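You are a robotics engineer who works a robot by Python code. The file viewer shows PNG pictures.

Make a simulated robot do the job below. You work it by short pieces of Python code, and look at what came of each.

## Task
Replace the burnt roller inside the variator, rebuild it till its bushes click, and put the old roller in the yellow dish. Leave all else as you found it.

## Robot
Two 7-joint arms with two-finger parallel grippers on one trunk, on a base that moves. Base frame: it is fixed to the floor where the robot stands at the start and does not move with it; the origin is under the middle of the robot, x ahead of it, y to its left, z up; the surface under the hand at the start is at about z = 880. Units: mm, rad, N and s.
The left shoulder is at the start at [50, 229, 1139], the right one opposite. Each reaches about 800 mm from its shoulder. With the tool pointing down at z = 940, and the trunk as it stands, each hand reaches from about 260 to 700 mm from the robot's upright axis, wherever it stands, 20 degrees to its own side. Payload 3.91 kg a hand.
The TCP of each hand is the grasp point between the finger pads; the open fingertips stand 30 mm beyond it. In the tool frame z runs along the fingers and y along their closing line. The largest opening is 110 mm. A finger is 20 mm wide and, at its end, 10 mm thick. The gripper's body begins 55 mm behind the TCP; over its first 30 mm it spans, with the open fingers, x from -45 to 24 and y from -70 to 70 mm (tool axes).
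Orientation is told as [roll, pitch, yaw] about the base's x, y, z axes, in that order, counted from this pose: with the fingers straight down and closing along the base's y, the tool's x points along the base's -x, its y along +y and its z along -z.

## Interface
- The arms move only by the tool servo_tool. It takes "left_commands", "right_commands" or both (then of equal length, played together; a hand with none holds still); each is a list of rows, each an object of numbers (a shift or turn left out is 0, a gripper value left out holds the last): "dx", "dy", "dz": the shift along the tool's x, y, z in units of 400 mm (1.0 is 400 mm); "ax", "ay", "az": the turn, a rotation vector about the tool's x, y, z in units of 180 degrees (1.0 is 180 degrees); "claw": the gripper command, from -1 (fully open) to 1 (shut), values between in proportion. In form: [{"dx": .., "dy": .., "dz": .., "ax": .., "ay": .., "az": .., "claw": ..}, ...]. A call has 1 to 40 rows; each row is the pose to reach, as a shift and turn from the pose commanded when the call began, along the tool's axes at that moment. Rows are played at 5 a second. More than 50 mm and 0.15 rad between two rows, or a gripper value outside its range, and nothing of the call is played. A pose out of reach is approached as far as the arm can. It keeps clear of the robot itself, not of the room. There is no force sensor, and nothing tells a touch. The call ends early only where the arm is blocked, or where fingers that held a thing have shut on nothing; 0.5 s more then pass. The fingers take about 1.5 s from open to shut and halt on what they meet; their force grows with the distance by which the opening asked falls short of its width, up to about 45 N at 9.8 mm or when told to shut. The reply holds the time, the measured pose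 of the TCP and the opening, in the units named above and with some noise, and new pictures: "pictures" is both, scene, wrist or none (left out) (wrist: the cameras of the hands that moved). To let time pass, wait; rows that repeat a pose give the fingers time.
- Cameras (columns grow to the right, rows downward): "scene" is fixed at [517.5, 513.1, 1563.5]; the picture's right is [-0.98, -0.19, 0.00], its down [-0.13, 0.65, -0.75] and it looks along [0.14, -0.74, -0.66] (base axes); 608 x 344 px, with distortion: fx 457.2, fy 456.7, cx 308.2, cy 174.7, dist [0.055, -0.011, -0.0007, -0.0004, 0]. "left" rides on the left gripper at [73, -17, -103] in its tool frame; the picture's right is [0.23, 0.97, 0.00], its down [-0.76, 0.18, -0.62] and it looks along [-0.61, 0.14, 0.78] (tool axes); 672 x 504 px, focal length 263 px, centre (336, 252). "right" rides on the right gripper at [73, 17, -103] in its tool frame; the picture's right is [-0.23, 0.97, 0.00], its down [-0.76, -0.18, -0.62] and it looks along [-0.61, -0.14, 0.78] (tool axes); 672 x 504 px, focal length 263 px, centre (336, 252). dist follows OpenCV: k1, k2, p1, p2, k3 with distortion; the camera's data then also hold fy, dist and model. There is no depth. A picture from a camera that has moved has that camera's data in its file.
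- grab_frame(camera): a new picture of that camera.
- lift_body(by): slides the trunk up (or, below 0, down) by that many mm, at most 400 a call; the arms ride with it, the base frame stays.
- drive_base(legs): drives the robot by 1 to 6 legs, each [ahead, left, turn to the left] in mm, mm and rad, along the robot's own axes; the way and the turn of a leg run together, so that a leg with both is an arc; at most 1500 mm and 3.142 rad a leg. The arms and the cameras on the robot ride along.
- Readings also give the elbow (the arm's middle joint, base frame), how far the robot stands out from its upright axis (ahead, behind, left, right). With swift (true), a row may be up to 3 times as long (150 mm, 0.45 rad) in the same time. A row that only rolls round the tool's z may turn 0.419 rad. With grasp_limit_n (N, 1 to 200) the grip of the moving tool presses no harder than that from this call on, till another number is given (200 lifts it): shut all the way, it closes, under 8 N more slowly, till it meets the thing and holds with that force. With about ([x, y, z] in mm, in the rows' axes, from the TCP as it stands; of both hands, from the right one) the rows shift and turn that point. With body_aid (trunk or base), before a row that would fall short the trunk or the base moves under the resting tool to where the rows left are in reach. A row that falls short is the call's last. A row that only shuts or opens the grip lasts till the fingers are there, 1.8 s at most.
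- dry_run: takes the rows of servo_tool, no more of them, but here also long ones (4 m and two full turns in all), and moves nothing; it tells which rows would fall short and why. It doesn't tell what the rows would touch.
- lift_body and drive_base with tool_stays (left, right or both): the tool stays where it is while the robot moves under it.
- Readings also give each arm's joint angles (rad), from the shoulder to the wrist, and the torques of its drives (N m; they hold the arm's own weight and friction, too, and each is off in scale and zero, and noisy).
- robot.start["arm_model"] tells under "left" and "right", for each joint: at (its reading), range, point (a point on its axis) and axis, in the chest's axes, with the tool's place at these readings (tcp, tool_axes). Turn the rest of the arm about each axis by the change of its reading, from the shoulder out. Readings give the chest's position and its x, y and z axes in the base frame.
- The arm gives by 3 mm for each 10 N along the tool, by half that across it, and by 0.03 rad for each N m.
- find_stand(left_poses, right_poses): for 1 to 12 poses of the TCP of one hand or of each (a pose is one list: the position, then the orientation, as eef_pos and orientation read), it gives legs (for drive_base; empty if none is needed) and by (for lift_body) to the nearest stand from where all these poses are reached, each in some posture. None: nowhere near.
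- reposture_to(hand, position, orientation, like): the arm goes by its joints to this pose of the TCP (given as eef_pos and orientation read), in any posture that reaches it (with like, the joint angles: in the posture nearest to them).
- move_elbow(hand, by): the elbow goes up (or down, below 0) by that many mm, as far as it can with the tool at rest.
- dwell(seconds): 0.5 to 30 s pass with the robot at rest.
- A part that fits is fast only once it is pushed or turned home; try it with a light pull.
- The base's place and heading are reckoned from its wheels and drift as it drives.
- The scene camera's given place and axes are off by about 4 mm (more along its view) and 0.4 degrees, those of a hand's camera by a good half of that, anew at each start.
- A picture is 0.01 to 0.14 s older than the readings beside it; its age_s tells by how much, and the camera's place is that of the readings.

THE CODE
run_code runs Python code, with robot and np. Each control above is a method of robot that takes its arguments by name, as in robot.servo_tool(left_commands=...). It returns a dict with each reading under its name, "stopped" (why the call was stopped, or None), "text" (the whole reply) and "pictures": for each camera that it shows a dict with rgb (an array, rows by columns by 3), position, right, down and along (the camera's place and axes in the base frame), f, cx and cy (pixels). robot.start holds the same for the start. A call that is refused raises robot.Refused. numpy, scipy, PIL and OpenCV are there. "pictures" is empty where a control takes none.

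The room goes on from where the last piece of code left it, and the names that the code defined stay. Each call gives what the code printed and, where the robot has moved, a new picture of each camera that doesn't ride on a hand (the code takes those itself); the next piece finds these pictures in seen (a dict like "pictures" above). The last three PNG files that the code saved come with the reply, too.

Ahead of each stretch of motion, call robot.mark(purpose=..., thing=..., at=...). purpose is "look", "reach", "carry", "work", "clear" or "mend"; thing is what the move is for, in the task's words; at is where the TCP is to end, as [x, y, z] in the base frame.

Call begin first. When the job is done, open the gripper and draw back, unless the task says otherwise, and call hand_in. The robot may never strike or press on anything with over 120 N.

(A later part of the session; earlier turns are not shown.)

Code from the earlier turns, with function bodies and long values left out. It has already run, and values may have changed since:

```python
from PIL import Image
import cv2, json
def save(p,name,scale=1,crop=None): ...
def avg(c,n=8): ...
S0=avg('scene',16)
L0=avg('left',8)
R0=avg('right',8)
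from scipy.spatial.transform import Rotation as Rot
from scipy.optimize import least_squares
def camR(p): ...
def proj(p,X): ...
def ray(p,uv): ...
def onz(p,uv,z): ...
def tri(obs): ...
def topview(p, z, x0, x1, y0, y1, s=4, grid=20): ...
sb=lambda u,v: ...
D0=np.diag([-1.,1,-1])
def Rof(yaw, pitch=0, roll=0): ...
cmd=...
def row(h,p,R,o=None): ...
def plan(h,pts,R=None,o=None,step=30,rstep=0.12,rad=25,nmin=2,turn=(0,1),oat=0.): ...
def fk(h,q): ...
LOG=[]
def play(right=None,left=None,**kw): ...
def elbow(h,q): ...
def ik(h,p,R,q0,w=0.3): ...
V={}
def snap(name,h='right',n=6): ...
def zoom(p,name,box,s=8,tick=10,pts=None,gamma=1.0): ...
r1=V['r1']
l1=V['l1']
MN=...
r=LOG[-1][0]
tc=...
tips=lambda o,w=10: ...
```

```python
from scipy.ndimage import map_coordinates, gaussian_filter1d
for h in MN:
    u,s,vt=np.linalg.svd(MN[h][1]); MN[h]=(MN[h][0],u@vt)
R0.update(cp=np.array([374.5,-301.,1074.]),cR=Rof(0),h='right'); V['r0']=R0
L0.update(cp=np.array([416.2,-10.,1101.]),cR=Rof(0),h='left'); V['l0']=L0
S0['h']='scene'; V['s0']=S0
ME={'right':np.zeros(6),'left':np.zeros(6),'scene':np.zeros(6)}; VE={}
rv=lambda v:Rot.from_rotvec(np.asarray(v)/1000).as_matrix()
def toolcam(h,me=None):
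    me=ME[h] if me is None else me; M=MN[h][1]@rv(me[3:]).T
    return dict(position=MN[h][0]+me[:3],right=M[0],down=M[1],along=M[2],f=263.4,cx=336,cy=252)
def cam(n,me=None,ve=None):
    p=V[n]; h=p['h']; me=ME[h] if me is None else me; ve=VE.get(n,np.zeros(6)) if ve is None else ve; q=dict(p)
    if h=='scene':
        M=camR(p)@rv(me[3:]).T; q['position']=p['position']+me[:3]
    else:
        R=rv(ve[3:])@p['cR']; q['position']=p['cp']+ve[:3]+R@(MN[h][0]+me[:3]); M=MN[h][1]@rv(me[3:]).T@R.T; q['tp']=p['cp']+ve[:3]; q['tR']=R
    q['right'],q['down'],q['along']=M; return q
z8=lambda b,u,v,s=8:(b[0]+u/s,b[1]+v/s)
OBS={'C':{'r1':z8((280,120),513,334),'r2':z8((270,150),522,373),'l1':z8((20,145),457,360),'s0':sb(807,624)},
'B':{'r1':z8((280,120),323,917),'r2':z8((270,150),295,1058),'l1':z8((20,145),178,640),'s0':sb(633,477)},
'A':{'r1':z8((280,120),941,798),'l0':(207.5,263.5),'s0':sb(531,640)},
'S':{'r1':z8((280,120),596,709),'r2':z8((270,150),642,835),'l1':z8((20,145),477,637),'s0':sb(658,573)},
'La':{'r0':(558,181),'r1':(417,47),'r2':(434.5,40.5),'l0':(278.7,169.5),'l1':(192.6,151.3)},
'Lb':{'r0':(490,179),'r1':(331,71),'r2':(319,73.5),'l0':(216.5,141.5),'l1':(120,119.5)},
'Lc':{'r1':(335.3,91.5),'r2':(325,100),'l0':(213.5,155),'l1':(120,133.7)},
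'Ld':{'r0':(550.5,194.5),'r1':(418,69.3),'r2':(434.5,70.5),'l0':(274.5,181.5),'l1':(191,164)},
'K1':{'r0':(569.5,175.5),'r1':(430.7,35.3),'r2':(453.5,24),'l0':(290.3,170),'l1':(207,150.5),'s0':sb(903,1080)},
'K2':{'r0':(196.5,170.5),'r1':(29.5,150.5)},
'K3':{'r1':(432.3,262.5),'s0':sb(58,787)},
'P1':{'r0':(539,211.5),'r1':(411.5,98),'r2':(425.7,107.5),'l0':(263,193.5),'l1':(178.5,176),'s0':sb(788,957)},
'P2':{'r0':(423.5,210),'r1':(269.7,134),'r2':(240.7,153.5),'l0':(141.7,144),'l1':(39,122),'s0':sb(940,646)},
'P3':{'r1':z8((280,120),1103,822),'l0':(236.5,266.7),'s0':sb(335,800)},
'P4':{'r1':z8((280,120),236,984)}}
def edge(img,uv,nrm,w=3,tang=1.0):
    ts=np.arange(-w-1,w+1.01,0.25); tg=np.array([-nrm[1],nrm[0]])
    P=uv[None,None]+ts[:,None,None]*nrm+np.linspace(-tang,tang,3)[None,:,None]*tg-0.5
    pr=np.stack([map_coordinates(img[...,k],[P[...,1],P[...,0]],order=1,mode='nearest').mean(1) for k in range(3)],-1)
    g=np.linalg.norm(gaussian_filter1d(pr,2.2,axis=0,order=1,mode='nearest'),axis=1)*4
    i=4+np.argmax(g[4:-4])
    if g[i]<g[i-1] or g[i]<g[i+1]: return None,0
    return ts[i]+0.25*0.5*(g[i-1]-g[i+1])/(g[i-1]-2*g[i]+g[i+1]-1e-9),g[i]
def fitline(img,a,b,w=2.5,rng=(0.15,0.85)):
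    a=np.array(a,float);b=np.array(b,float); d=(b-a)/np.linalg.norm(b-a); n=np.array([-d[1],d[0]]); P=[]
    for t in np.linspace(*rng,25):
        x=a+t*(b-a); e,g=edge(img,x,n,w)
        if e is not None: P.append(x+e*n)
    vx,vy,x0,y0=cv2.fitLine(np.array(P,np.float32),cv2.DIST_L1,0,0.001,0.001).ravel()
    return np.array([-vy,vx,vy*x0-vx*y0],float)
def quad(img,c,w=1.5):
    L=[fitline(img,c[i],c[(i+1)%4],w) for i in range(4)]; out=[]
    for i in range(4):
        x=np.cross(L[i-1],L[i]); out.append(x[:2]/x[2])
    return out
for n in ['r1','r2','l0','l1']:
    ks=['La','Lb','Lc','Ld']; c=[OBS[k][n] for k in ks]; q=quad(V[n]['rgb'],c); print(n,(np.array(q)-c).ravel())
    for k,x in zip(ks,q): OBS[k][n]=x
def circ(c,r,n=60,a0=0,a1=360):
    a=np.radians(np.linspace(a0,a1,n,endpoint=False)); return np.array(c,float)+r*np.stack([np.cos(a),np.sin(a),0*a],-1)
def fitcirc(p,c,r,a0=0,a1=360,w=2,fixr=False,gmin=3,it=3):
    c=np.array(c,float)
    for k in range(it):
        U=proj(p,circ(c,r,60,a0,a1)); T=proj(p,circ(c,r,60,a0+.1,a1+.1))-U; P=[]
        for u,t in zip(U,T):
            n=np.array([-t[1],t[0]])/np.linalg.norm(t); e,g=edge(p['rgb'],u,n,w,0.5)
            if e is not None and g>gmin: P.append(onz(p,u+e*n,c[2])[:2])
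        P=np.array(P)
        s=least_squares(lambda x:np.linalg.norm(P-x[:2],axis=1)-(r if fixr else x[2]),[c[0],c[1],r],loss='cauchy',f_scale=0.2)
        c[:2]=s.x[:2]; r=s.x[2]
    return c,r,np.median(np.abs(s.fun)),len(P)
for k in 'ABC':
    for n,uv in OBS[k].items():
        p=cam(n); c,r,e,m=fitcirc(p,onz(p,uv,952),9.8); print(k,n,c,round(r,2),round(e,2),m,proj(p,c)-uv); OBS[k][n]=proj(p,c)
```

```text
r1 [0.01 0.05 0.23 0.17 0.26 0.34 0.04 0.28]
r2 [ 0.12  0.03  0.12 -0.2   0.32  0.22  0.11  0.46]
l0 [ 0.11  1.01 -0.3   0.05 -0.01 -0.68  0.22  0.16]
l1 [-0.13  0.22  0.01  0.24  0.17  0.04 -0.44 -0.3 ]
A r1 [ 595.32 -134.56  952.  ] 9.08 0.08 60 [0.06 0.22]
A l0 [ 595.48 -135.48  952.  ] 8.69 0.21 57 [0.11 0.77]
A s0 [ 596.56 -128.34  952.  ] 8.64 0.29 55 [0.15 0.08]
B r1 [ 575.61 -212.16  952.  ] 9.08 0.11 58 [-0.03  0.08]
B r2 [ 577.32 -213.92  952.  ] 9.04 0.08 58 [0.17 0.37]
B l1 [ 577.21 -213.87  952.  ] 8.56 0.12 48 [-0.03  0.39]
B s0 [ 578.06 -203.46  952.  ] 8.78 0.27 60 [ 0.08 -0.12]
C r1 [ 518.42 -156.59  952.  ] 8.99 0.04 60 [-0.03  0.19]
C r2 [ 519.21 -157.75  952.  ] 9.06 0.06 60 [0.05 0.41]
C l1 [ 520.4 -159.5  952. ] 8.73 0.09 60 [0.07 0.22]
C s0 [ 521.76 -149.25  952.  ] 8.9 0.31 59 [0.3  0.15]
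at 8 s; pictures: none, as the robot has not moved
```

```python
FOBS=[(40.4,1,-1,(295.0,203.1)),(40.4,-1,-1,(304.9,231)),(40.4,1,1,(370.1,187.4)),(110,1,-1,(237.9,214.8)),(110,-1,-1,(251.7,241.5)),(110,1,1,(436.3,173.5)),(110,-1,1,(436.3,206))]
PT={}
def BA(verbose=True):
    views=sorted({n for o in OBS.values() for n in o if V[n]['h']!='scene'}); keys=[k for k in OBS if len(OBS[k])>=2]
    X0=[PT[k] if k in PT else tri([(cam(n),uv) for n,uv in OBS[k].items()])[0] for k in keys]
    hs=['right','left','scene']
    x0=np.r_[np.concatenate([ME[h] for h in hs]),np.concatenate([VE.get(n,np.zeros(6)) for n in views]),np.ravel(X0),9.6,1.0]
    def un(x):
        return {h:x[6*i:6*i+6] for i,h in enumerate(hs)},{n:x[18+6*i:24+6*i] for i,n in enumerate(views)},dict(zip(keys,x[18+6*len(views):-2].reshape(-1,3)))
    byv={}
    for k in keys:
        for n,uv in OBS[k].items(): byv.setdefault(n,[]).append((k,uv,0.6 if k[0] in 'KPS' else 0.25))
    def f(x,show=False):
        me,ve,X=un(x); res=[]
        for n,l in byv.items():
            d=proj(cam(n,me[V[n]['h']],ve.get(n)),np.array([X[k] for k,_,_ in l]))-np.array([uv for _,uv,_ in l])
            if show: print(n,{k:np.round(e,1).tolist() for (k,_,_),e in zip(l,d)})
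            res.append((d/np.array([s for _,_,s in l])[:,None]).ravel())
        for h in hs[:2]: res.append(me[h]/[2,2,2,4,4,4])
        res.append(me['scene']/[5,6,6,7,7,7])
        for n in views: res.append(ve[n]/[.5,.5,.5,2,2,2])
        w,g=x[-2:]; t=toolcam('right',me['right'])
        res.append((proj(t,np.array([[a*w,b*(o/2+g),30] for o,a,b,_ in FOBS]))-np.array([u for *_,u in FOBS])).ravel()/0.6)
        for grp in (['A','B','C'],['La','Lb','Lc','Ld'],['K1','K2','K3'],['P1','P2','P3','P4']):
            zz=np.array([X[k][2] for k in grp if k in X]); res.append((zz-zz.mean())/0.15)
        return np.concatenate(res)
    s=least_squares(f,x0,loss='soft_l1',f_scale=1.5); me,ve,X=un(s.x); ME.update(me); VE.update(ve); PT.update(X)
    if verbose:
        f(s.x,True); sd=np.sqrt(np.diag(np.linalg.inv(s.jac.T@s.jac))); SD=un(sd)[2]
        print(me,s.x[-2:]); [print(n,v) for n,v in ve.items()]; [print(k,v,SD[k]) for k,v in X.items()]
BA()
cc=(PT['A']+PT['B']+PT['C'])/3; print(cc,[(np.linalg.norm(PT[k]-cc),np.degrees(np.arctan2(*(PT[k]-cc)[1::-1]))) for k in 'ABC'])
```

```text
r1 {'C': [-0.1, -0.0], 'B': [0.0, 0.0], 'A': [-0.0, 0.1], 'S': [-0.0, 0.3], 'La': [0.1, 0.0], 'Lb': [0.0, 0.1], 'Lc': [-0.0, -0.0], 'Ld': [-0.1, 0.0], 'K1': [0.1, -0.3], 'K2': [0.2, 0.1], 'K3': [-0.2, -0.1], 'P1': [-0.0, -0.8], 'P2': [-0.1, -0.0], 'P3': [-0.2, -0.2]}
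r2 {'C': [0.1, -0.0], 'B': [-0.1, -0.0], 'S': [0.0, -0.2], 'La': [-0.0, 0.0], 'Lb': [-0.1, -0.0], 'Lc': [-0.0, -0.0], 'Ld': [0.1, 0.0], 'K1': [0.0, -0.0], 'P1': [-0.1, 0.0], 'P2': [0.3, 0.6]}
l1 {'C': [-0.0, -0.1], 'B': [0.0, 0.1], 'S': [0.0, 0.1], 'La': [0.1, -0.1], 'Lb': [-0.0, -0.2], 'Lc': [-0.0, 0.1], 'Ld': [0.1, 0.1], 'K1': [-1.8, 0.7], 'P1': [-0.2, 0.9], 'P2': [0.6, -1.1]}
s0 {'C': [-0.1, -0.1], 'B': [0.1, 0.1], 'A': [0.0, -0.0], 'S': [0.2, -0.0], 'K1': [0.2, 0.8], 'K3': [-0.2, 0.1], 'P1': [0.2, -0.1], 'P2': [-0.2, -0.5], 'P3': [-0.1, 0.3]}
l0 {'A': [0.1, -0.0], 'La': [0.1, -0.1], 'Lb': [-0.1, -0.1], 'Lc': [-0.1, 0.1], 'Ld': [0.0, 0.1], 'K1': [-0.0, 0.1], 'P1': [-0.5, 0.6], 'P2': [0.2, -0.8], 'P3': [-0.0, 0.3]}
r0 {'La': [-0.2, -0.1], 'Lb': [1.5, 0.8], 'Ld': [-0.1, -0.4], 'K1': [-0.1, -0.0], 'K2': [-0.1, -0.3], 'P1': [0.3, 0.1], 'P2': [-0.2, 0.2]}
{'right': array([ 0.04,  0.24,  0.92,  2.2 ,  0.76, -5.22]), 'left': array([ 1.45,  0.52, -2.31, -2.07, -0.62,  2.35]), 'scene': array([-2.49,  1.04,  6.08, -4.41,  6.21,  1.19])} [9.66 0.83]
l0 [-0.12 -0.09  0.1  -0.47  0.25 -0.39]
l1 [ 0.04  0.12  0.02  0.91 -0.4  -0.22]
r0 [0.06 0.36 0.06 0.09 0.08 0.08]
r1 [ 0.12 -0.39  0.01 -0.24 -0.07  0.56]
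r2 [-0.08 -0.01 -0.23 -0.27  0.09  0.09]
C [ 516.6  -156.11  956.51] [0.7  0.46 1.26]
B [ 572.83 -210.    956.51] [0.91 0.61 1.27]
A [ 591.49 -134.19  956.52] [0.97 0.53 1.26]
S [ 559.91 -166.24  959.21] [1.04 0.67 1.51]
La [477.41 -66.35 891.89] [0.72 0.59 1.36]
Lb [ 459.44 -139.66  891.71] [0.67 0.51 1.36]
Lc [ 475.29 -143.41  891.8 ] [0.68 0.51 1.36]
Ld [493.24 -70.15 891.86] [0.74 0.58 1.36]
K1 [475.11 -53.13 888.83] [0.76 0.71 1.44]
K2 [ 375.85 -461.36  888.85] [0.97 1.42 1.45]
K3 [ 727.58 -115.18  888.85] [1.76 1.08 1.45]
P1 [509.62 -82.79 899.77] [0.8  0.6  1.36]
P2 [ 477.01 -217.64  899.84] [0.73 0.63 1.36]
P3 [ 644.15 -115.41  899.81] [1.31 0.82 1.36]
[ 560.31 -166.77  956.51] [(np.float64(45.09190230779748), np.float64(46.2507021714695)), (np.float64(45.00820716186078), np.float64(-73.84668698068255)), (np.float64(44.983781438165074), np.float64(166.2943734072892))]
at 8 s; pictures: none, as the robot has not moved
```

```python
def fitzr(views,c,r,z,w=2,fix=None):
    """views: (name,a0,a1); the centre xy is kept, z and r are fitted"""
    x=np.array([z,r],float)
    for it in range(3):
        E=[]
        for n,a0,a1 in views:
            p=cam(n); cz=[c[0],c[1],x[0]]; U=proj(p,circ(cz,x[1],30,a0,a1)); T=proj(p,circ(cz,x[1],30,a0+.1,a1+.1))-U
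            for u,t in zip(U,T):
                nn=np.array([-t[1],t[0]])/np.linalg.norm(t); e,g=edge(p['rgb'],u,nn,w,.5)
                if e is not None and g>1.5: E.append((p['position'],ray(p,u+e*nn)))
        O=np.array([e[0] for e in E]); Dd=np.array([e[1] for e in E])
        f=lambda x:np.r_[np.linalg.norm((O+Dd*((x[0]-O[:,2])/Dd[:,2])[:,None])[:,:2]-c[:2],axis=1)-(r if fix=='r' else x[1]),1e-3*(x[1]-r)]
        s=least_squares(f,x,loss='cauchy',f_scale=0.3); x=s.x
    return x,np.median(np.abs(s.fun)).round(2),len(E)
print('bush top',fitzr([('r1',0,360),('r2',0,360),('l1',0,360)],PT['C'],8.8,956.5))
print('bush hole',fitzr([('r1',0,360),('r2',0,360),('l1',0,360)],PT['C'],4,956.5,w=1))
print('bush foot',fitzr([('r2',120,200)],PT['C'],8.8,941,fix='r'),fitzr([('l1',70,170)],PT['C'],8.6,941,fix='r'),fitzr([('l1',70,170)],PT['B'],8.6,941,fix='r'))
print('plate',fitzr([('r1',-50,30),('r1',120,210),('l1',-150,-90)],cc,57,941))
print('hub top',fitzr([('r2',110,220),('l1',70,190)],cc,17,955))
print('hub foot',fitzr([('r2',110,220),('l1',70,190)],cc,17,941))
print('shaft',fitzr([('r2',0,360),('l1',0,360)],cc,11,959,w=1))
for n in ['r1','r2','l1']: print(n,fitcirc(cam(n),[cc[0],cc[1],941],57))
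```

```text
bush top (array([956.55,   8.72]), np.float64(0.08), 90)
bush hole (array([956.47,   4.14]), np.float64(0.08), 90)
bush foot (array([932.78,   8.8 ]), np.float64(0.2), 24) (array([927.8,   8.6]), np.float64(0.37), 18) (array([938.66,   8.6 ]), np.float64(0.19), 25)
plate (array([942.17,  56.57]), np.float64(0.18), 85)
hub top (array([955.82,  16.8 ]), np.float64(0.11), 60)
hub foot (array([943.93,  16.88]), np.float64(0.11), 58)
shaft (array([959.18,  10.67]), np.float64(0.18), 53)
r1 (array([ 560.81, -166.95,  941.  ]), np.float64(56.86442200537843), np.float64(0.23698378711997492), 53)
r2 (array([ 561.04, -167.64,  941.  ]), np.float64(57.556747291904756), np.float64(0.2656146232894301), 39)
l1 (array([ 561.43, -165.71,  941.  ]), np.float64(59.0502631047314), np.float64(0.5639883300353716), 43)
at 8 s; pictures: none, as the robot has not moved
```

```python
def Z(p,z): return np.array([p[0],p[1],z],float)
def model(zp):
    return np.vstack([circ(PT[k],8.7,40) for k in 'ABC']+[circ(Z(PT[k],zp),8.7,40) for k in 'ABC']+[circ(Z(cc,zp),56.5,120),circ(Z(cc,zp),16.8,50),circ(Z(cc,955.8),16.8,50)])
def fing(o,p=None,R=None):
    p=cmd['right']['p'] if p is None else p; R=cmd['right']['R'] if R is None else R
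    return p+np.array([[x,s*(o/2+t),30] for s in(-1,1) for t in(0.8,10) for x in np.linspace(-9.7,9.7,8)])@R.T
M=np.vstack([model(943),fing(40.4)])
VE['l2']=VE['l1']
zoom(V['l2'],'a.png',(20,150,170,265),8,pts=proj(cam('l2'),M)); zoom(V['r2'],'b.png',(270,150,430,290),8,pts=proj(cam('r2'),M))
```

```text
at 8 s; pictures: a.png, b.png
```

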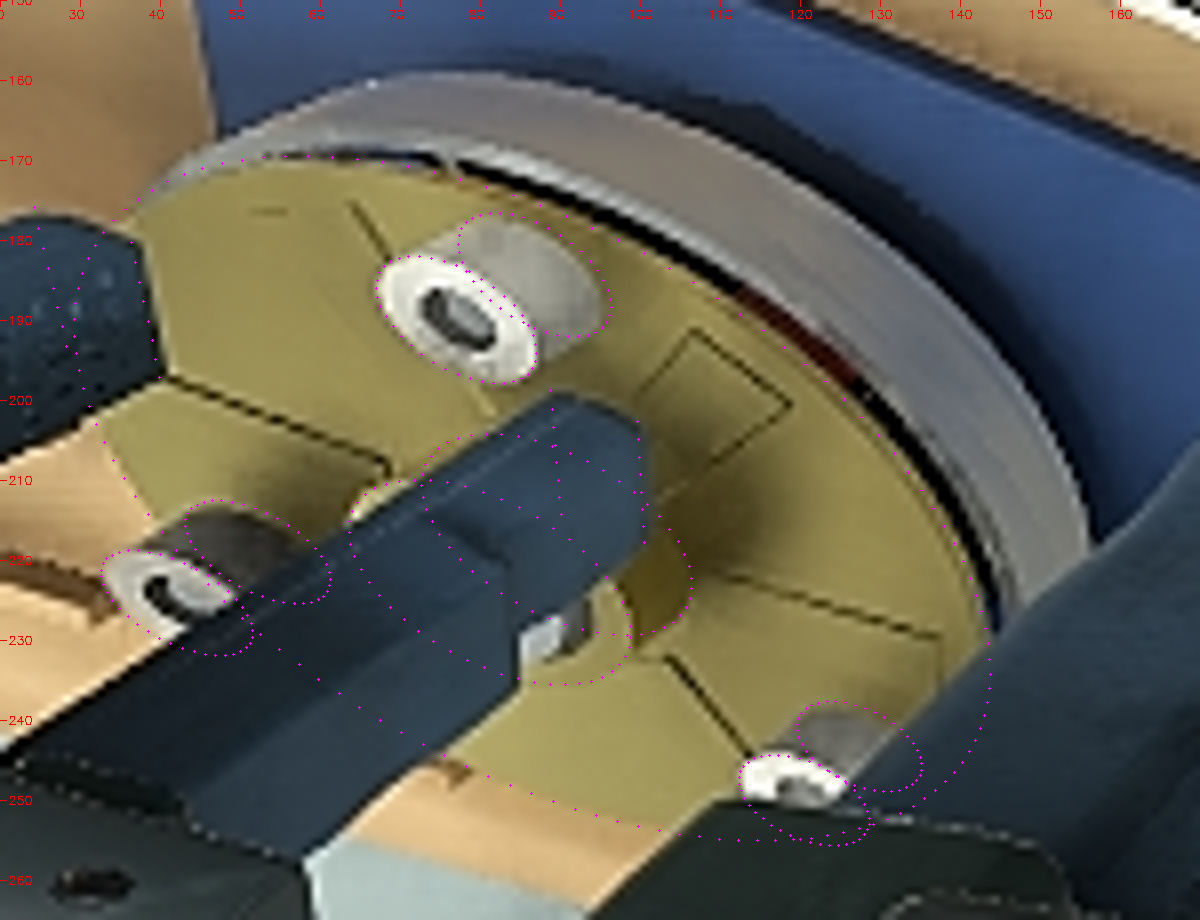

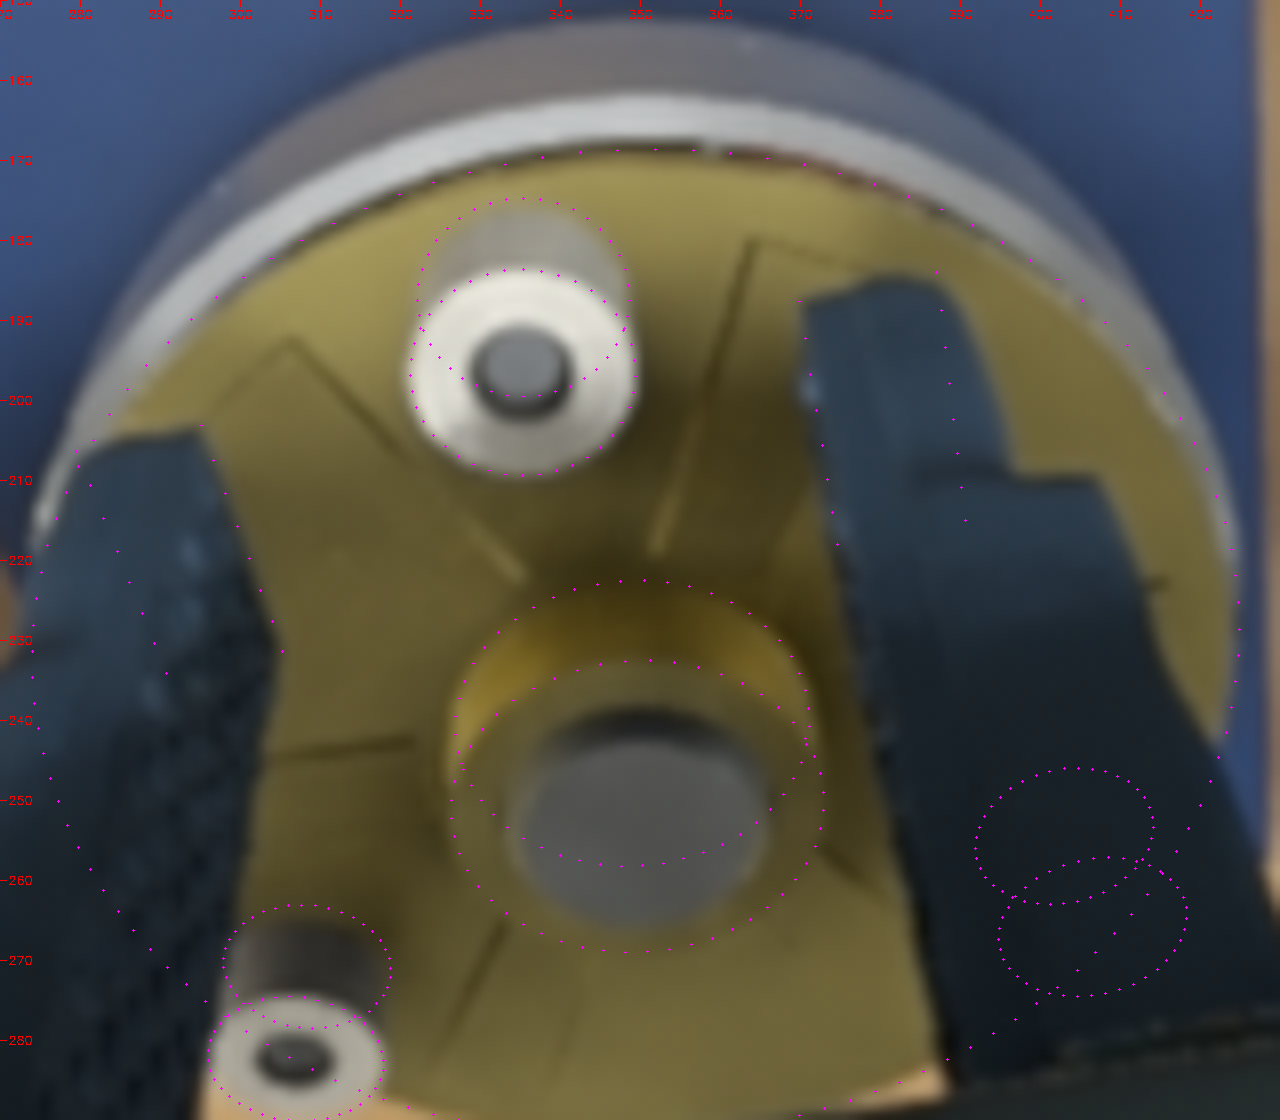

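```python
def snap2(n):
    snap('r'+n); snap('l'+n,'left',4); VE['l'+n]=VE['l1']
def grip(o=0,**kw):
    c=cmd['right']; return play(right=[(c['p'],c['R'],o)],**kw)
G={'C':np.array([516.9,-156.1,976.])}
robot.mark(purpose='reach',thing='first bush',at=G['C'].tolist())
r=play(right=plan('right',[G['C']],o=30,step=10))
snap2('3')
p=cam('r3'); c=fitcirc(p,PT['C'],8.7); print(c)
if np.linalg.norm(c[0][:2]-G['C'][:2])<1.2:
    r=grip(0,grasp_limit_n=40); snap2('4'); n='4'
    print(fitcirc(cam('r4'),PT['C'],4.1,w=1.5))
else: n='3'
M=np.vstack([model(944),fing(r['right_opening'])])
zoom(V['l'+n],'a.png',(20,130,170,265),8,pts=proj(cam('l'+n),M)); zoom(V['r'+n],'b.png',(270,150,430,290),8,pts=proj(cam('r'+n),M))
```

```text
right cmd [ 516.9 -156.1  976. ] meas-cmd [ 0.3 -0.3 -0.7] fk-cmd [ 0.29 -0.06 -0.5 ] ori [ -0.17   0.   -14.04] open 30.3
   q [1.948, 0.513, -2.053, 1.501, -1.215, 1.321, -2.035] tau [15.08, -0.66, 5.63, -1.97, 0.02, 0.0, -0.03]
   t 9.3 stopped None chest [0.3, 0.2, 1139.3] [-359.0, 144.0]
(array([ 516.95, -156.24,  956.51]), np.float64(8.718444447013036), np.float64(0.04047114519340944), 57)
right cmd [ 516.9 -156.1  976. ] meas-cmd [-0.4 -0.1 -0.5] fk-cmd [ 0.04 -0.35 -0.5 ] ori [ -0.17   0.   -14.04] open 15.8
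   q [1.948, 0.513, -2.053, 1.501, -1.215, 1.323, -2.035] tau [14.77, -0.97, 5.78, -2.0, 0.07, 0.05, -0.03]
   t 10.2 stopped None chest [0.3, 0.2, 1139.3] [-359.0, 144.0]
(array([ 516.52, -156.02,  956.51]), np.float64(4.079954771117062), np.float64(0.02842126854293614), 60)
at 10 s; pictures: scene, a.png, b.png
```

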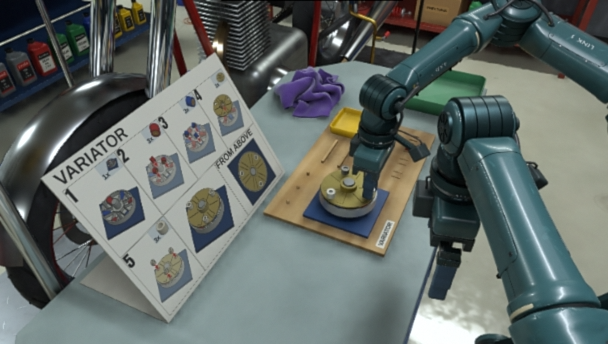

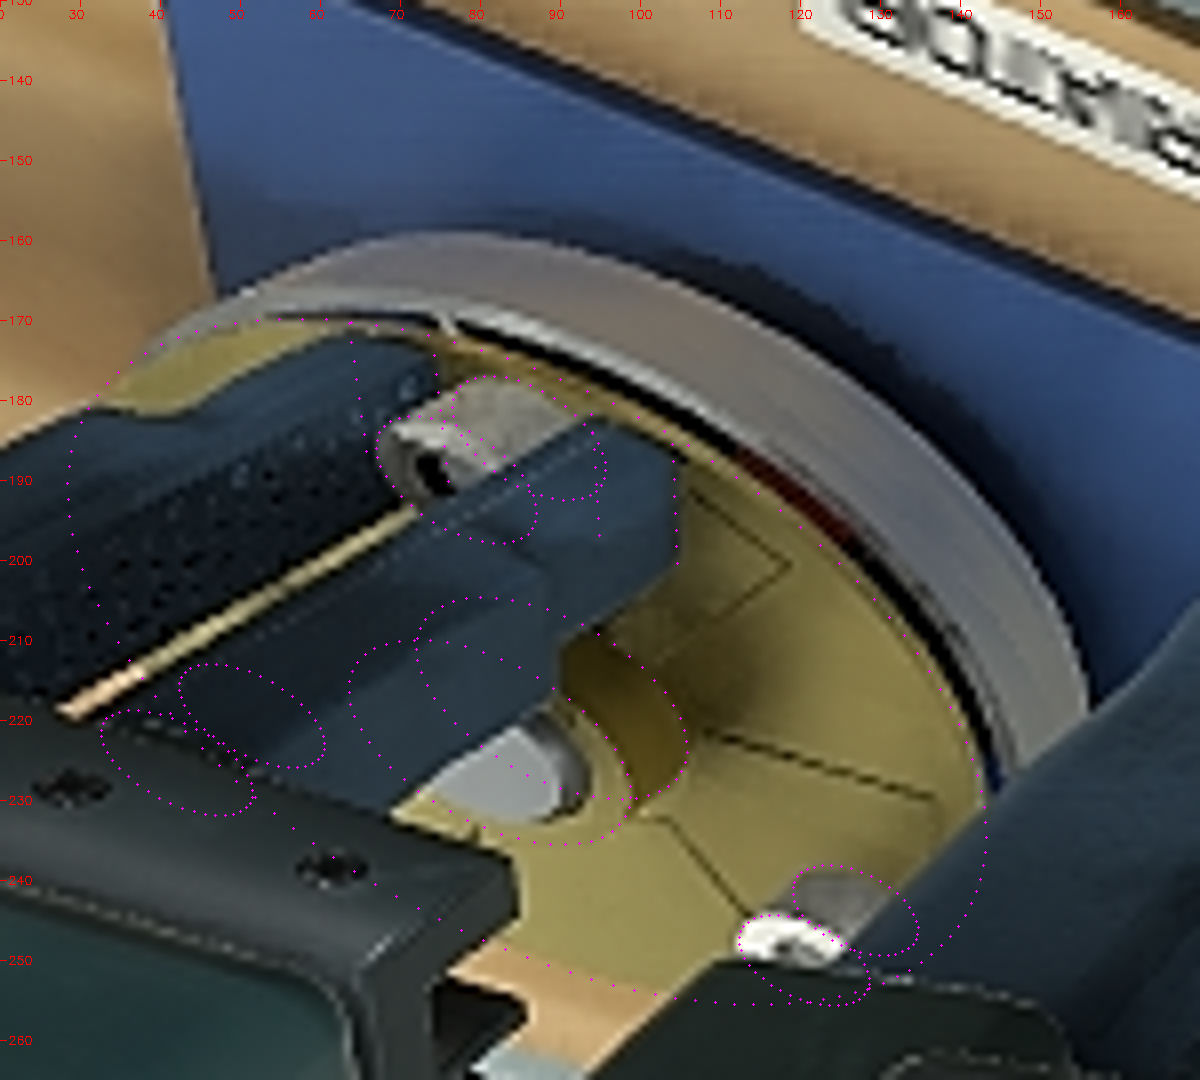

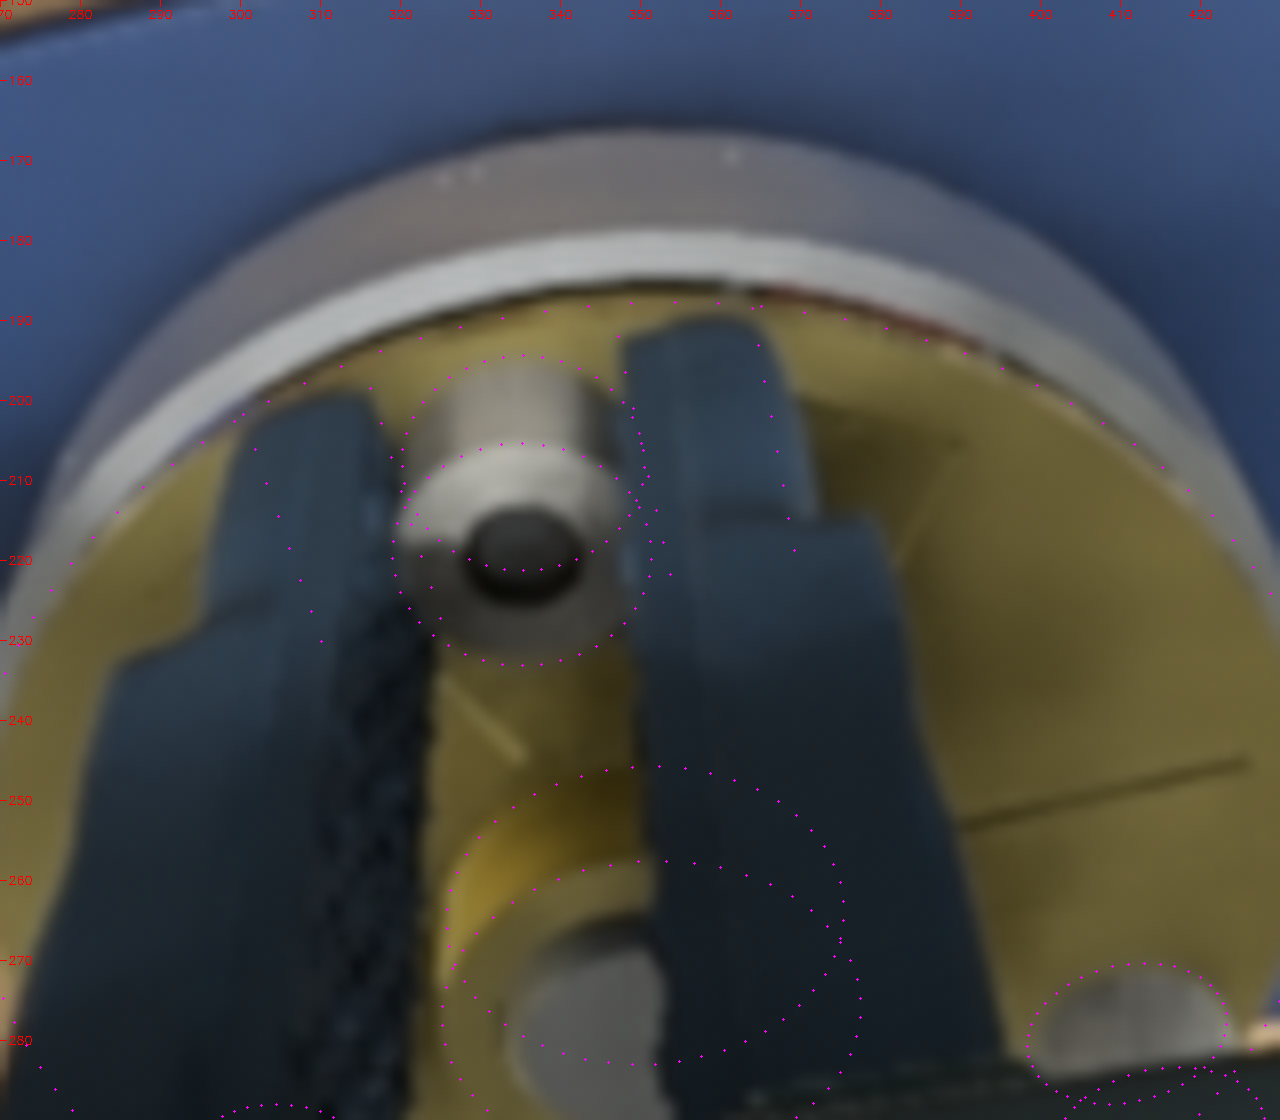

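```python
def inhand(n,zt=19.5,r=4.1,w=1.5,xy=(0,0)):
    """centre of the held bush's top hole in tool axes"""
    p=cam(n); c0=p['tp']+p['tR']@np.array([xy[0],xy[1],zt]); c,rr,e,m=fitcirc(p,c0,r,w=w,gmin=1); return p['tR'].T@(c-p['tp']),round(rr,2),round(e,2),m
robot.mark(purpose='work',thing='first bush',at=Z(G['C'],1004).tolist())
r=play(right=plan('right',[Z(G['C'],1004)],step=5))
snap2('5'); print(inhand('r4'),inhand('r5'))
zoom(V['l5'],'a.png',(0,110,200,270),6,pts=proj(cam('l5'),model(944))); zoom(V['r5'],'b.png',(270,140,430,280),8)
```

```text
right cmd [ 516.9 -156.1 1004. ] meas-cmd [-0.2  0.3 -0.1] fk-cmd [ 0.23  0.14 -0.47] ori [ -0.17   0.   -14.04] open 15.8
   q [1.986, 0.515, -2.023, 1.487, -1.187, 1.381, -2.047] tau [15.05, -1.39, 5.72, -2.18, 0.06, 0.01, -0.05]
   t 12.1 stopped None chest [0.3, 0.2, 1139.3] [-359.0, 144.0]
(array([ 0.38, -0.01, 19.5 ]), np.float64(4.08), np.float64(0.03), 60) (array([ 0.27, -0.08, 19.5 ]), np.float64(4.03), np.float64(0.02), 60)
at 12 s; pictures: scene, a.png, b.png
```

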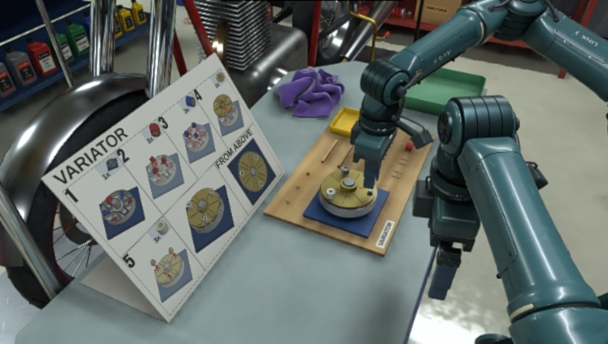

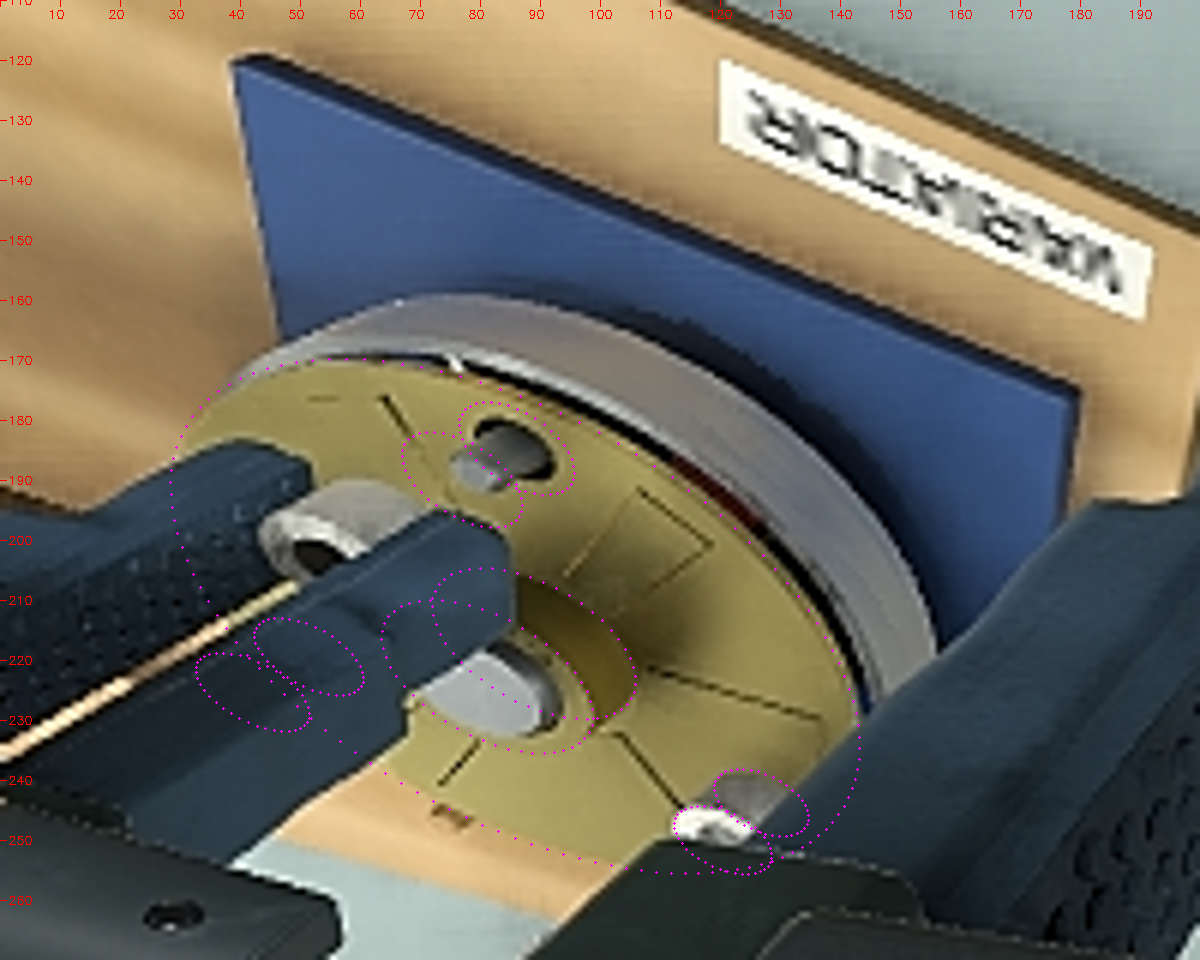

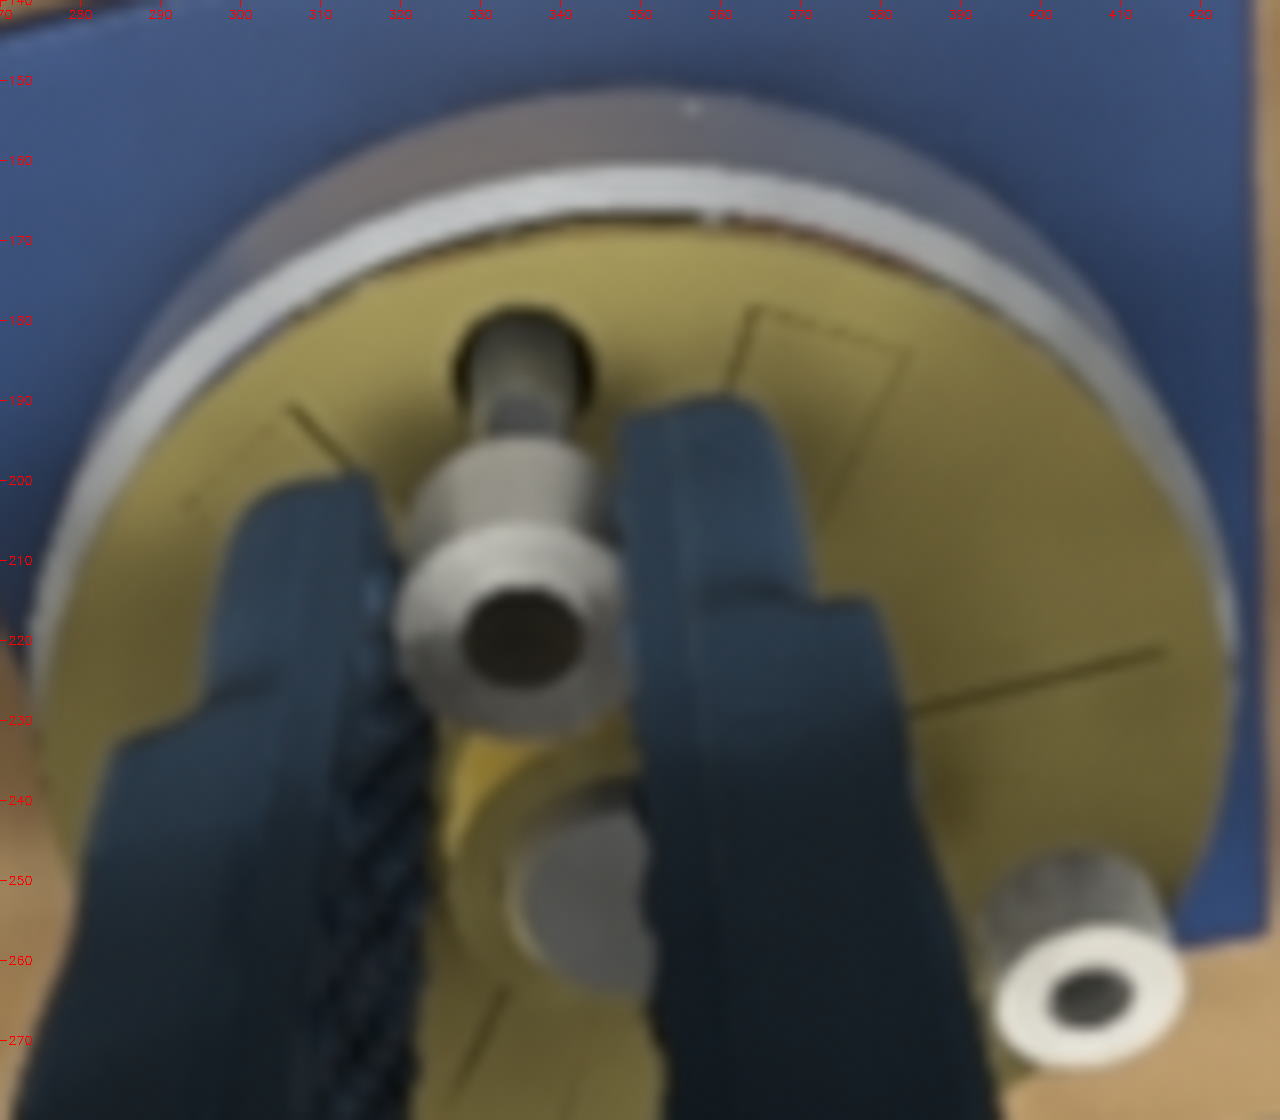

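```python
TH=-13.77; U_=np.array([np.cos(np.radians(TH)),np.sin(np.radians(TH)),0]); V_=np.array([-U_[1],U_[0],0])
def fx(u,v,z): return Z(cc+u*U_+v*V_,z)
def tofx(p): d=np.asarray(p)-cc; return np.array([d@U_,d@V_,p[2]])
PK={'C':fx(-92,-15,922.8),'A':fx(-92,-60,922.8),'B':fx(-92,-105,922.8)}
robot.mark(purpose='carry',thing='first bush',at=PK['C'].tolist())
r=play(right=plan('right',[Z(PK['C'],1000),PK['C']],step=22,rad=30))
snap2('6'); print(inhand('r6'))
M=np.vstack([circ(Z(PK['C'],891.5),8.6,30),fing(15.8)])
zoom(V['l6'],'a.png',(0,60,200,220),6,pts=proj(cam('l6'),M)); save(V['r6'],'b.png',2)
```

```text
right cmd [ 467.38 -159.44  922.8 ] meas-cmd [0.02 0.14 2.4 ] fk-cmd [-0.31  0.44  2.35] ori [ -0.17  -0.11 -14.04] open 15.8
   q [1.918, 0.595, -2.112, 1.742, -1.33, 1.199, -1.876] tau [11.99, -1.39, 4.91, -1.42, 0.16, -0.02, -0.08]
   t 14.1 stopped None chest [-0.1, 0.2, 1139.0] [-359.0, 144.0]
(array([ 0.21, -0.09, 19.5 ]), np.float64(4.07), np.float64(0.03), 59)
at 14 s; pictures: scene, a.png, b.png
```

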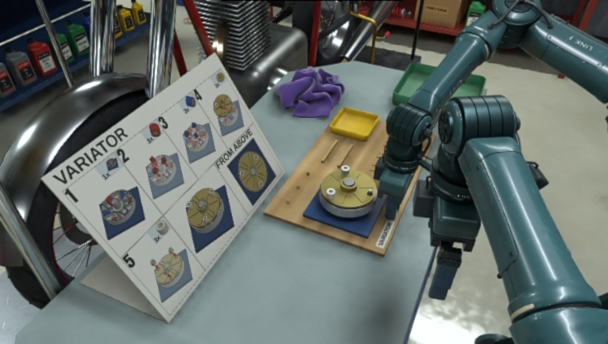

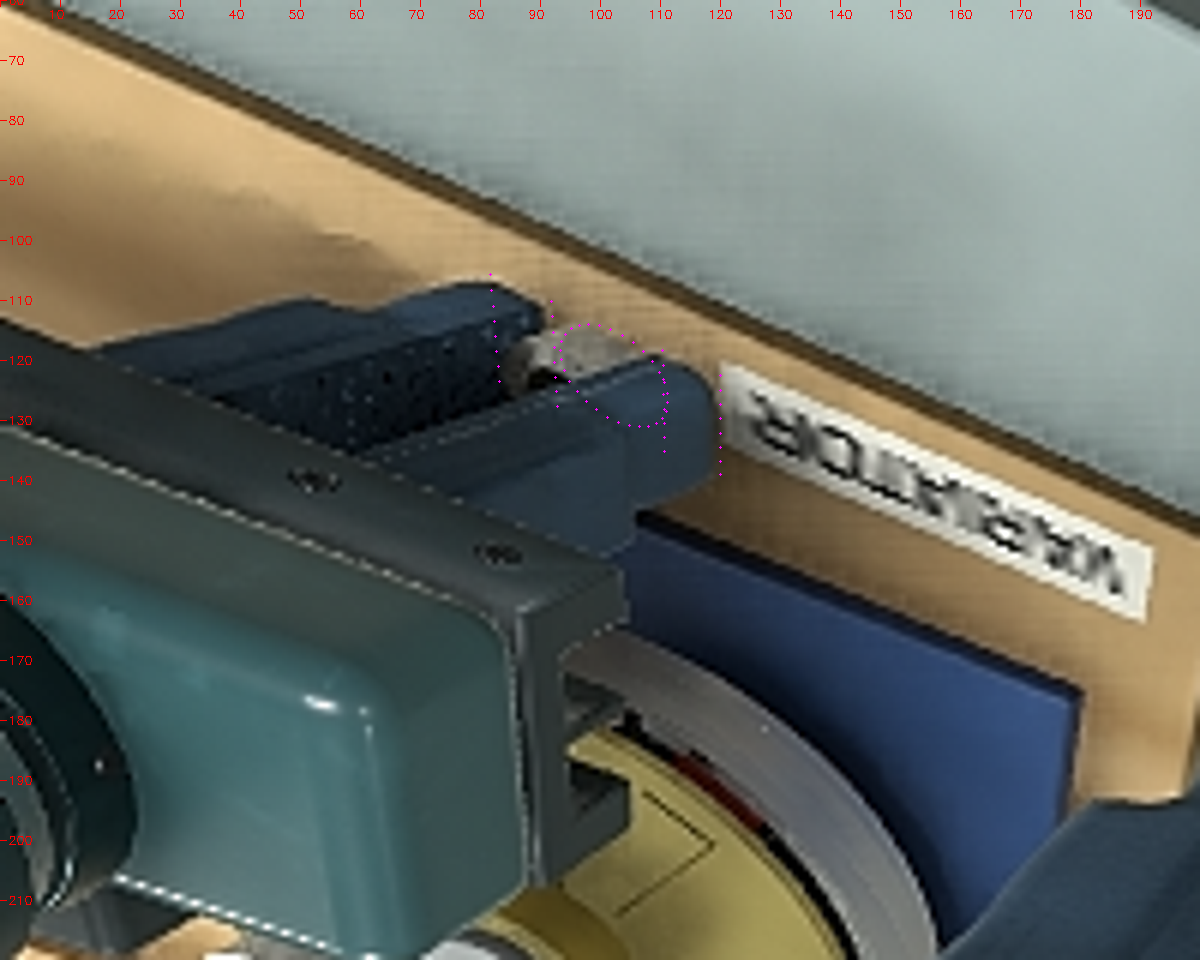

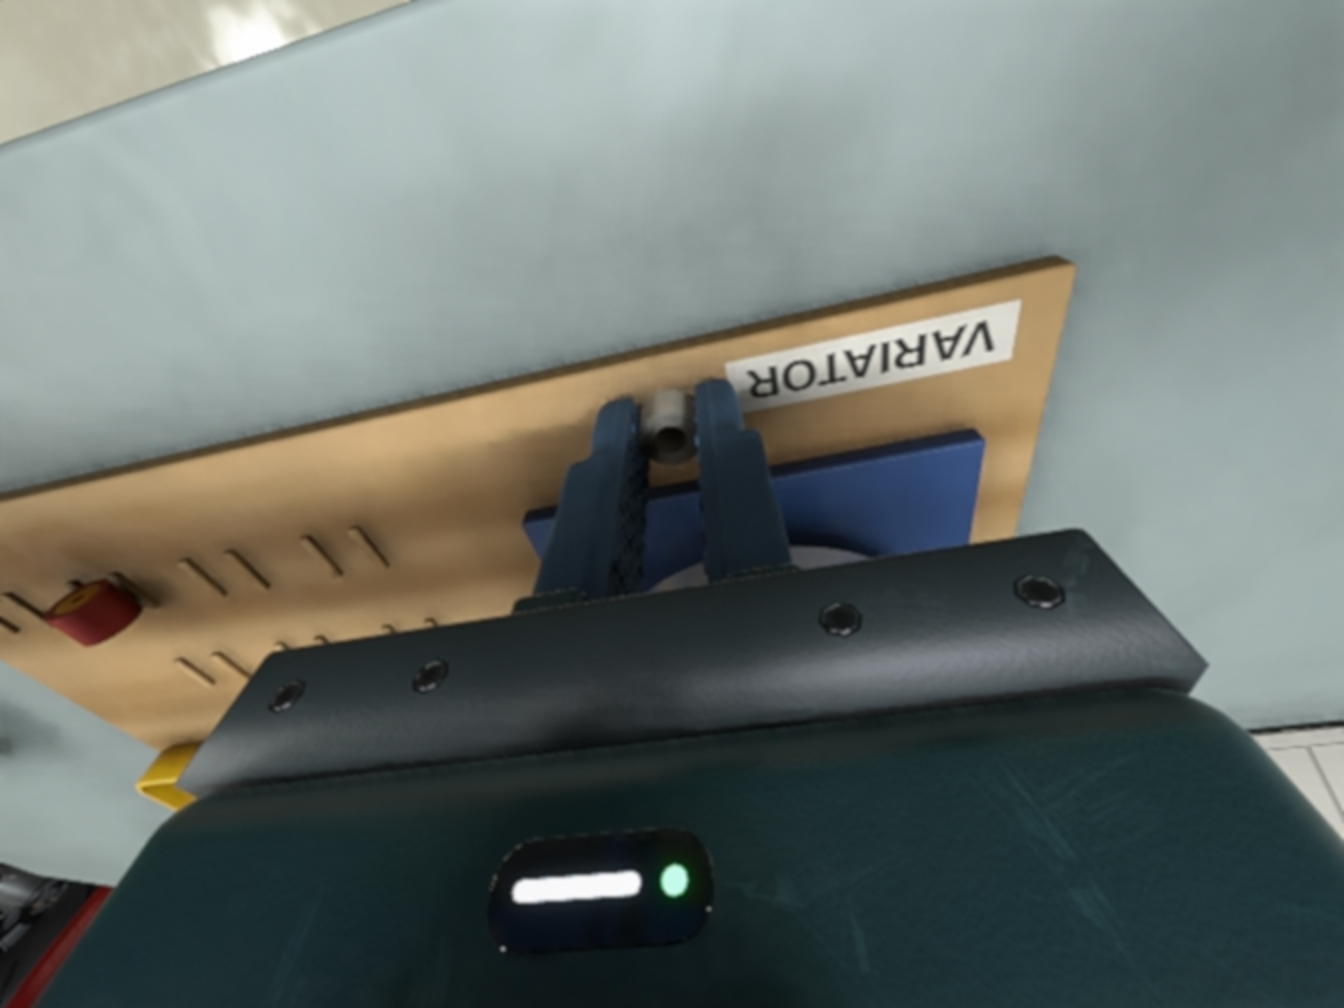

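```python
V['r6']['cp']=Z(PK['C'],925.3)
img=V['r6']['rgb']; La,Lb,Lc,Ld=(510.5,150),(362.7,182),(372,206.5),(506.3,179.3)
ls=[fitline(img,La,Lb,1.5),fitline(img,Lc,Ld,1.5),fitline(img,Ld,La,1.5)]
X=lambda a,b:(np.cross(a,b)/np.cross(a,b)[2])[:2]
OBS['La']['r6']=X(ls[0],ls[2]); OBS['Ld']['r6']=X(ls[1],ls[2]); OBS['Lb']['r6']=Lb; print(OBS['La']['r6'],OBS['Ld']['r6'])
OBS['P1']['r6']=(492.5,218.5); OBS['P2']['r6']=(261,262); OBS['Lb'].pop('r0',None)
OBS['K1']['r6']=(537.7,132); OBS['K1'].pop('l1',None)
def addlabel(n):
    ks=['La','Lb','Lc','Ld']; c=proj(cam(n),[PT[k] for k in ks]); q=quad(V[n]['rgb'],c,2); print(n,(np.array(q)-c).ravel())
    for k,x in zip(ks,q): OBS[k][n]=x
def addbush(n,k,r=8.7):
    p=cam(n); c=fitcirc(p,PT[k],r); print(n,k,c); OBS[k][n]=proj(p,c[0])
addlabel('r3'); addlabel('r5'); addbush('r3','C'); addbush('r5','A')
BA()
zoom(V['r6'],'b.png',(280,160,400,260),10,gamma=.7)
```

```text
[510.87 149.59] [505.43 179.82]
r3 [ 0.68 -0.17  0.33 -0.08  0.3   0.03  0.89 -0.17]
r5 [ 0.07 -0.81  0.08 -0.65 -0.06 -0.59 -0.1  -0.67]
r3 C (array([ 516.95, -156.24,  956.51]), np.float64(8.718444447013036), np.float64(0.04047114519340944), 57)
r5 A (array([ 591.31, -134.19,  956.52]), np.float64(8.79149154393912), np.float64(0.036695366211876745), 60)
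r1 {'C': [-0.1, -0.0], 'B': [0.0, 0.0], 'A': [-0.1, 0.1], 'S': [-0.0, 0.3], 'La': [0.0, 0.0], 'Lb': [0.2, 0.1], 'Lc': [0.1, -0.0], 'Ld': [-0.2, -0.0], 'K1': [0.2, -0.2], 'K2': [-0.2, 0.2], 'K3': [0.0, -0.1], 'P1': [0.2, -1.1], 'P2': [-0.2, -0.0], 'P3': [-0.3, -0.2]}
r2 {'C': [0.0, 0.0], 'B': [-0.1, -0.0], 'S': [0.0, -0.2], 'La': [-0.1, 0.0], 'Lb': [0.1, -0.0], 'Lc': [0.0, -0.0], 'Ld': [0.0, 0.0], 'K1': [0.2, 0.1], 'P1': [0.1, -0.4], 'P2': [-0.0, 0.5]}
l1 {'C': [-0.0, -0.1], 'B': [0.0, 0.1], 'S': [0.0, 0.1], 'La': [-0.0, -0.1], 'Lb': [-0.0, -0.0], 'Lc': [-0.0, 0.1], 'Ld': [-0.0, 0.1], 'P1': [0.1, 0.8], 'P2': [0.5, -1.3]}
s0 {'C': [-0.1, -0.1], 'B': [0.1, 0.1], 'A': [0.0, -0.0], 'S': [0.2, -0.0], 'K1': [0.2, 0.3], 'K3': [-0.0, -0.1], 'P1': [0.3, 0.1], 'P2': [-0.2, -0.4], 'P3': [-0.2, 0.3]}
r3 {'C': [0.1, -0.0], 'La': [0.1, -0.1], 'Lb': [0.1, 0.0], 'Lc': [-0.0, -0.0], 'Ld': [-0.2, 0.1]}
l0 {'A': [0.1, -0.0], 'La': [0.1, -0.1], 'Lb': [-0.1, -0.0], 'Lc': [-0.0, 0.1], 'Ld': [-0.0, 0.0], 'K1': [-0.2, 0.3], 'P1': [-0.2, 0.5], 'P2': [0.1, -1.1], 'P3': [-0.0, 0.3]}
r5 {'A': [0.0, -0.0], 'La': [-0.0, 0.0], 'Lb': [-0.0, 0.0], 'Lc': [-0.0, 0.0], 'Ld': [0.1, 0.0]}
r0 {'La': [-0.1, 0.1], 'Ld': [-0.0, -0.2], 'K1': [0.4, 0.5], 'K2': [0.2, -0.1], 'P1': [0.6, -0.0], 'P2': [-0.1, 0.2]}
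r6 {'La': [0.1, 0.1], 'Lb': [-0.2, -0.1], 'Ld': [0.3, -0.1], 'K1': [-0.6, -0.3], 'P1': [-0.8, 0.8], 'P2': [0.5, 0.2]}
{'right': array([ 0.31,  0.24,  0.89,  2.03, -0.71, -5.07]), 'left': array([ 1.27,  0.3 , -1.98, -1.66, -1.41,  2.5 ]), 'scene': array([-2.46, -0.43,  4.81, -4.82,  5.91,  0.54])} [9.68 0.87]
l0 [-0.08 -0.02  0.09 -0.27  0.09 -0.35]
l1 [ 0.01  0.04  0.02  0.62 -0.44 -0.27]
r0 [-0.01  0.24 -0.04  1.02 -0.03  0.6 ]
r1 [ 0.04 -0.17  0.09 -0.91  0.43 -0.17]
r2 [-0.1   0.07 -0.11 -0.12  0.09 -0.09]
r3 [ 0.03 -0.02 -0.42 -0.97 -0.01  0.  ]
r5 [ 0.29 -0.    0.02 -0.04 -0.41 -0.08]
r6 [-0.14 -0.13  0.28  0.63 -0.16  0.38]
C [ 516.34 -155.91  957.24] [0.61 0.36 1.08]
B [ 572.45 -209.7   957.24] [0.78 0.52 1.09]
A [ 591.13 -134.12  957.25] [0.83 0.4  1.08]
S [ 559.56 -166.02  959.94] [0.94 0.61 1.37]
La [477.32 -66.46 892.87] [0.6  0.42 1.15]
Lb [ 459.48 -139.34  892.91] [0.55 0.37 1.15]
Lc [ 475.22 -143.18  892.86] [0.56 0.37 1.16]
Ld [493.1  -70.26 892.87] [0.61 0.41 1.15]
K1 [475.09 -53.44 890.74] [0.65 0.53 1.24]
K2 [ 375.79 -459.8   890.73] [0.92 1.24 1.24]
K3 [ 726.37 -115.15  890.73] [1.54 0.97 1.25]
P1 [509.38 -82.54 900.44] [0.69 0.44 1.15]
P2 [ 476.81 -217.47  900.48] [0.62 0.53 1.15]
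P3 [ 643.84 -115.47  900.47] [1.15 0.73 1.16]
at 14 s; pictures: b.png
```

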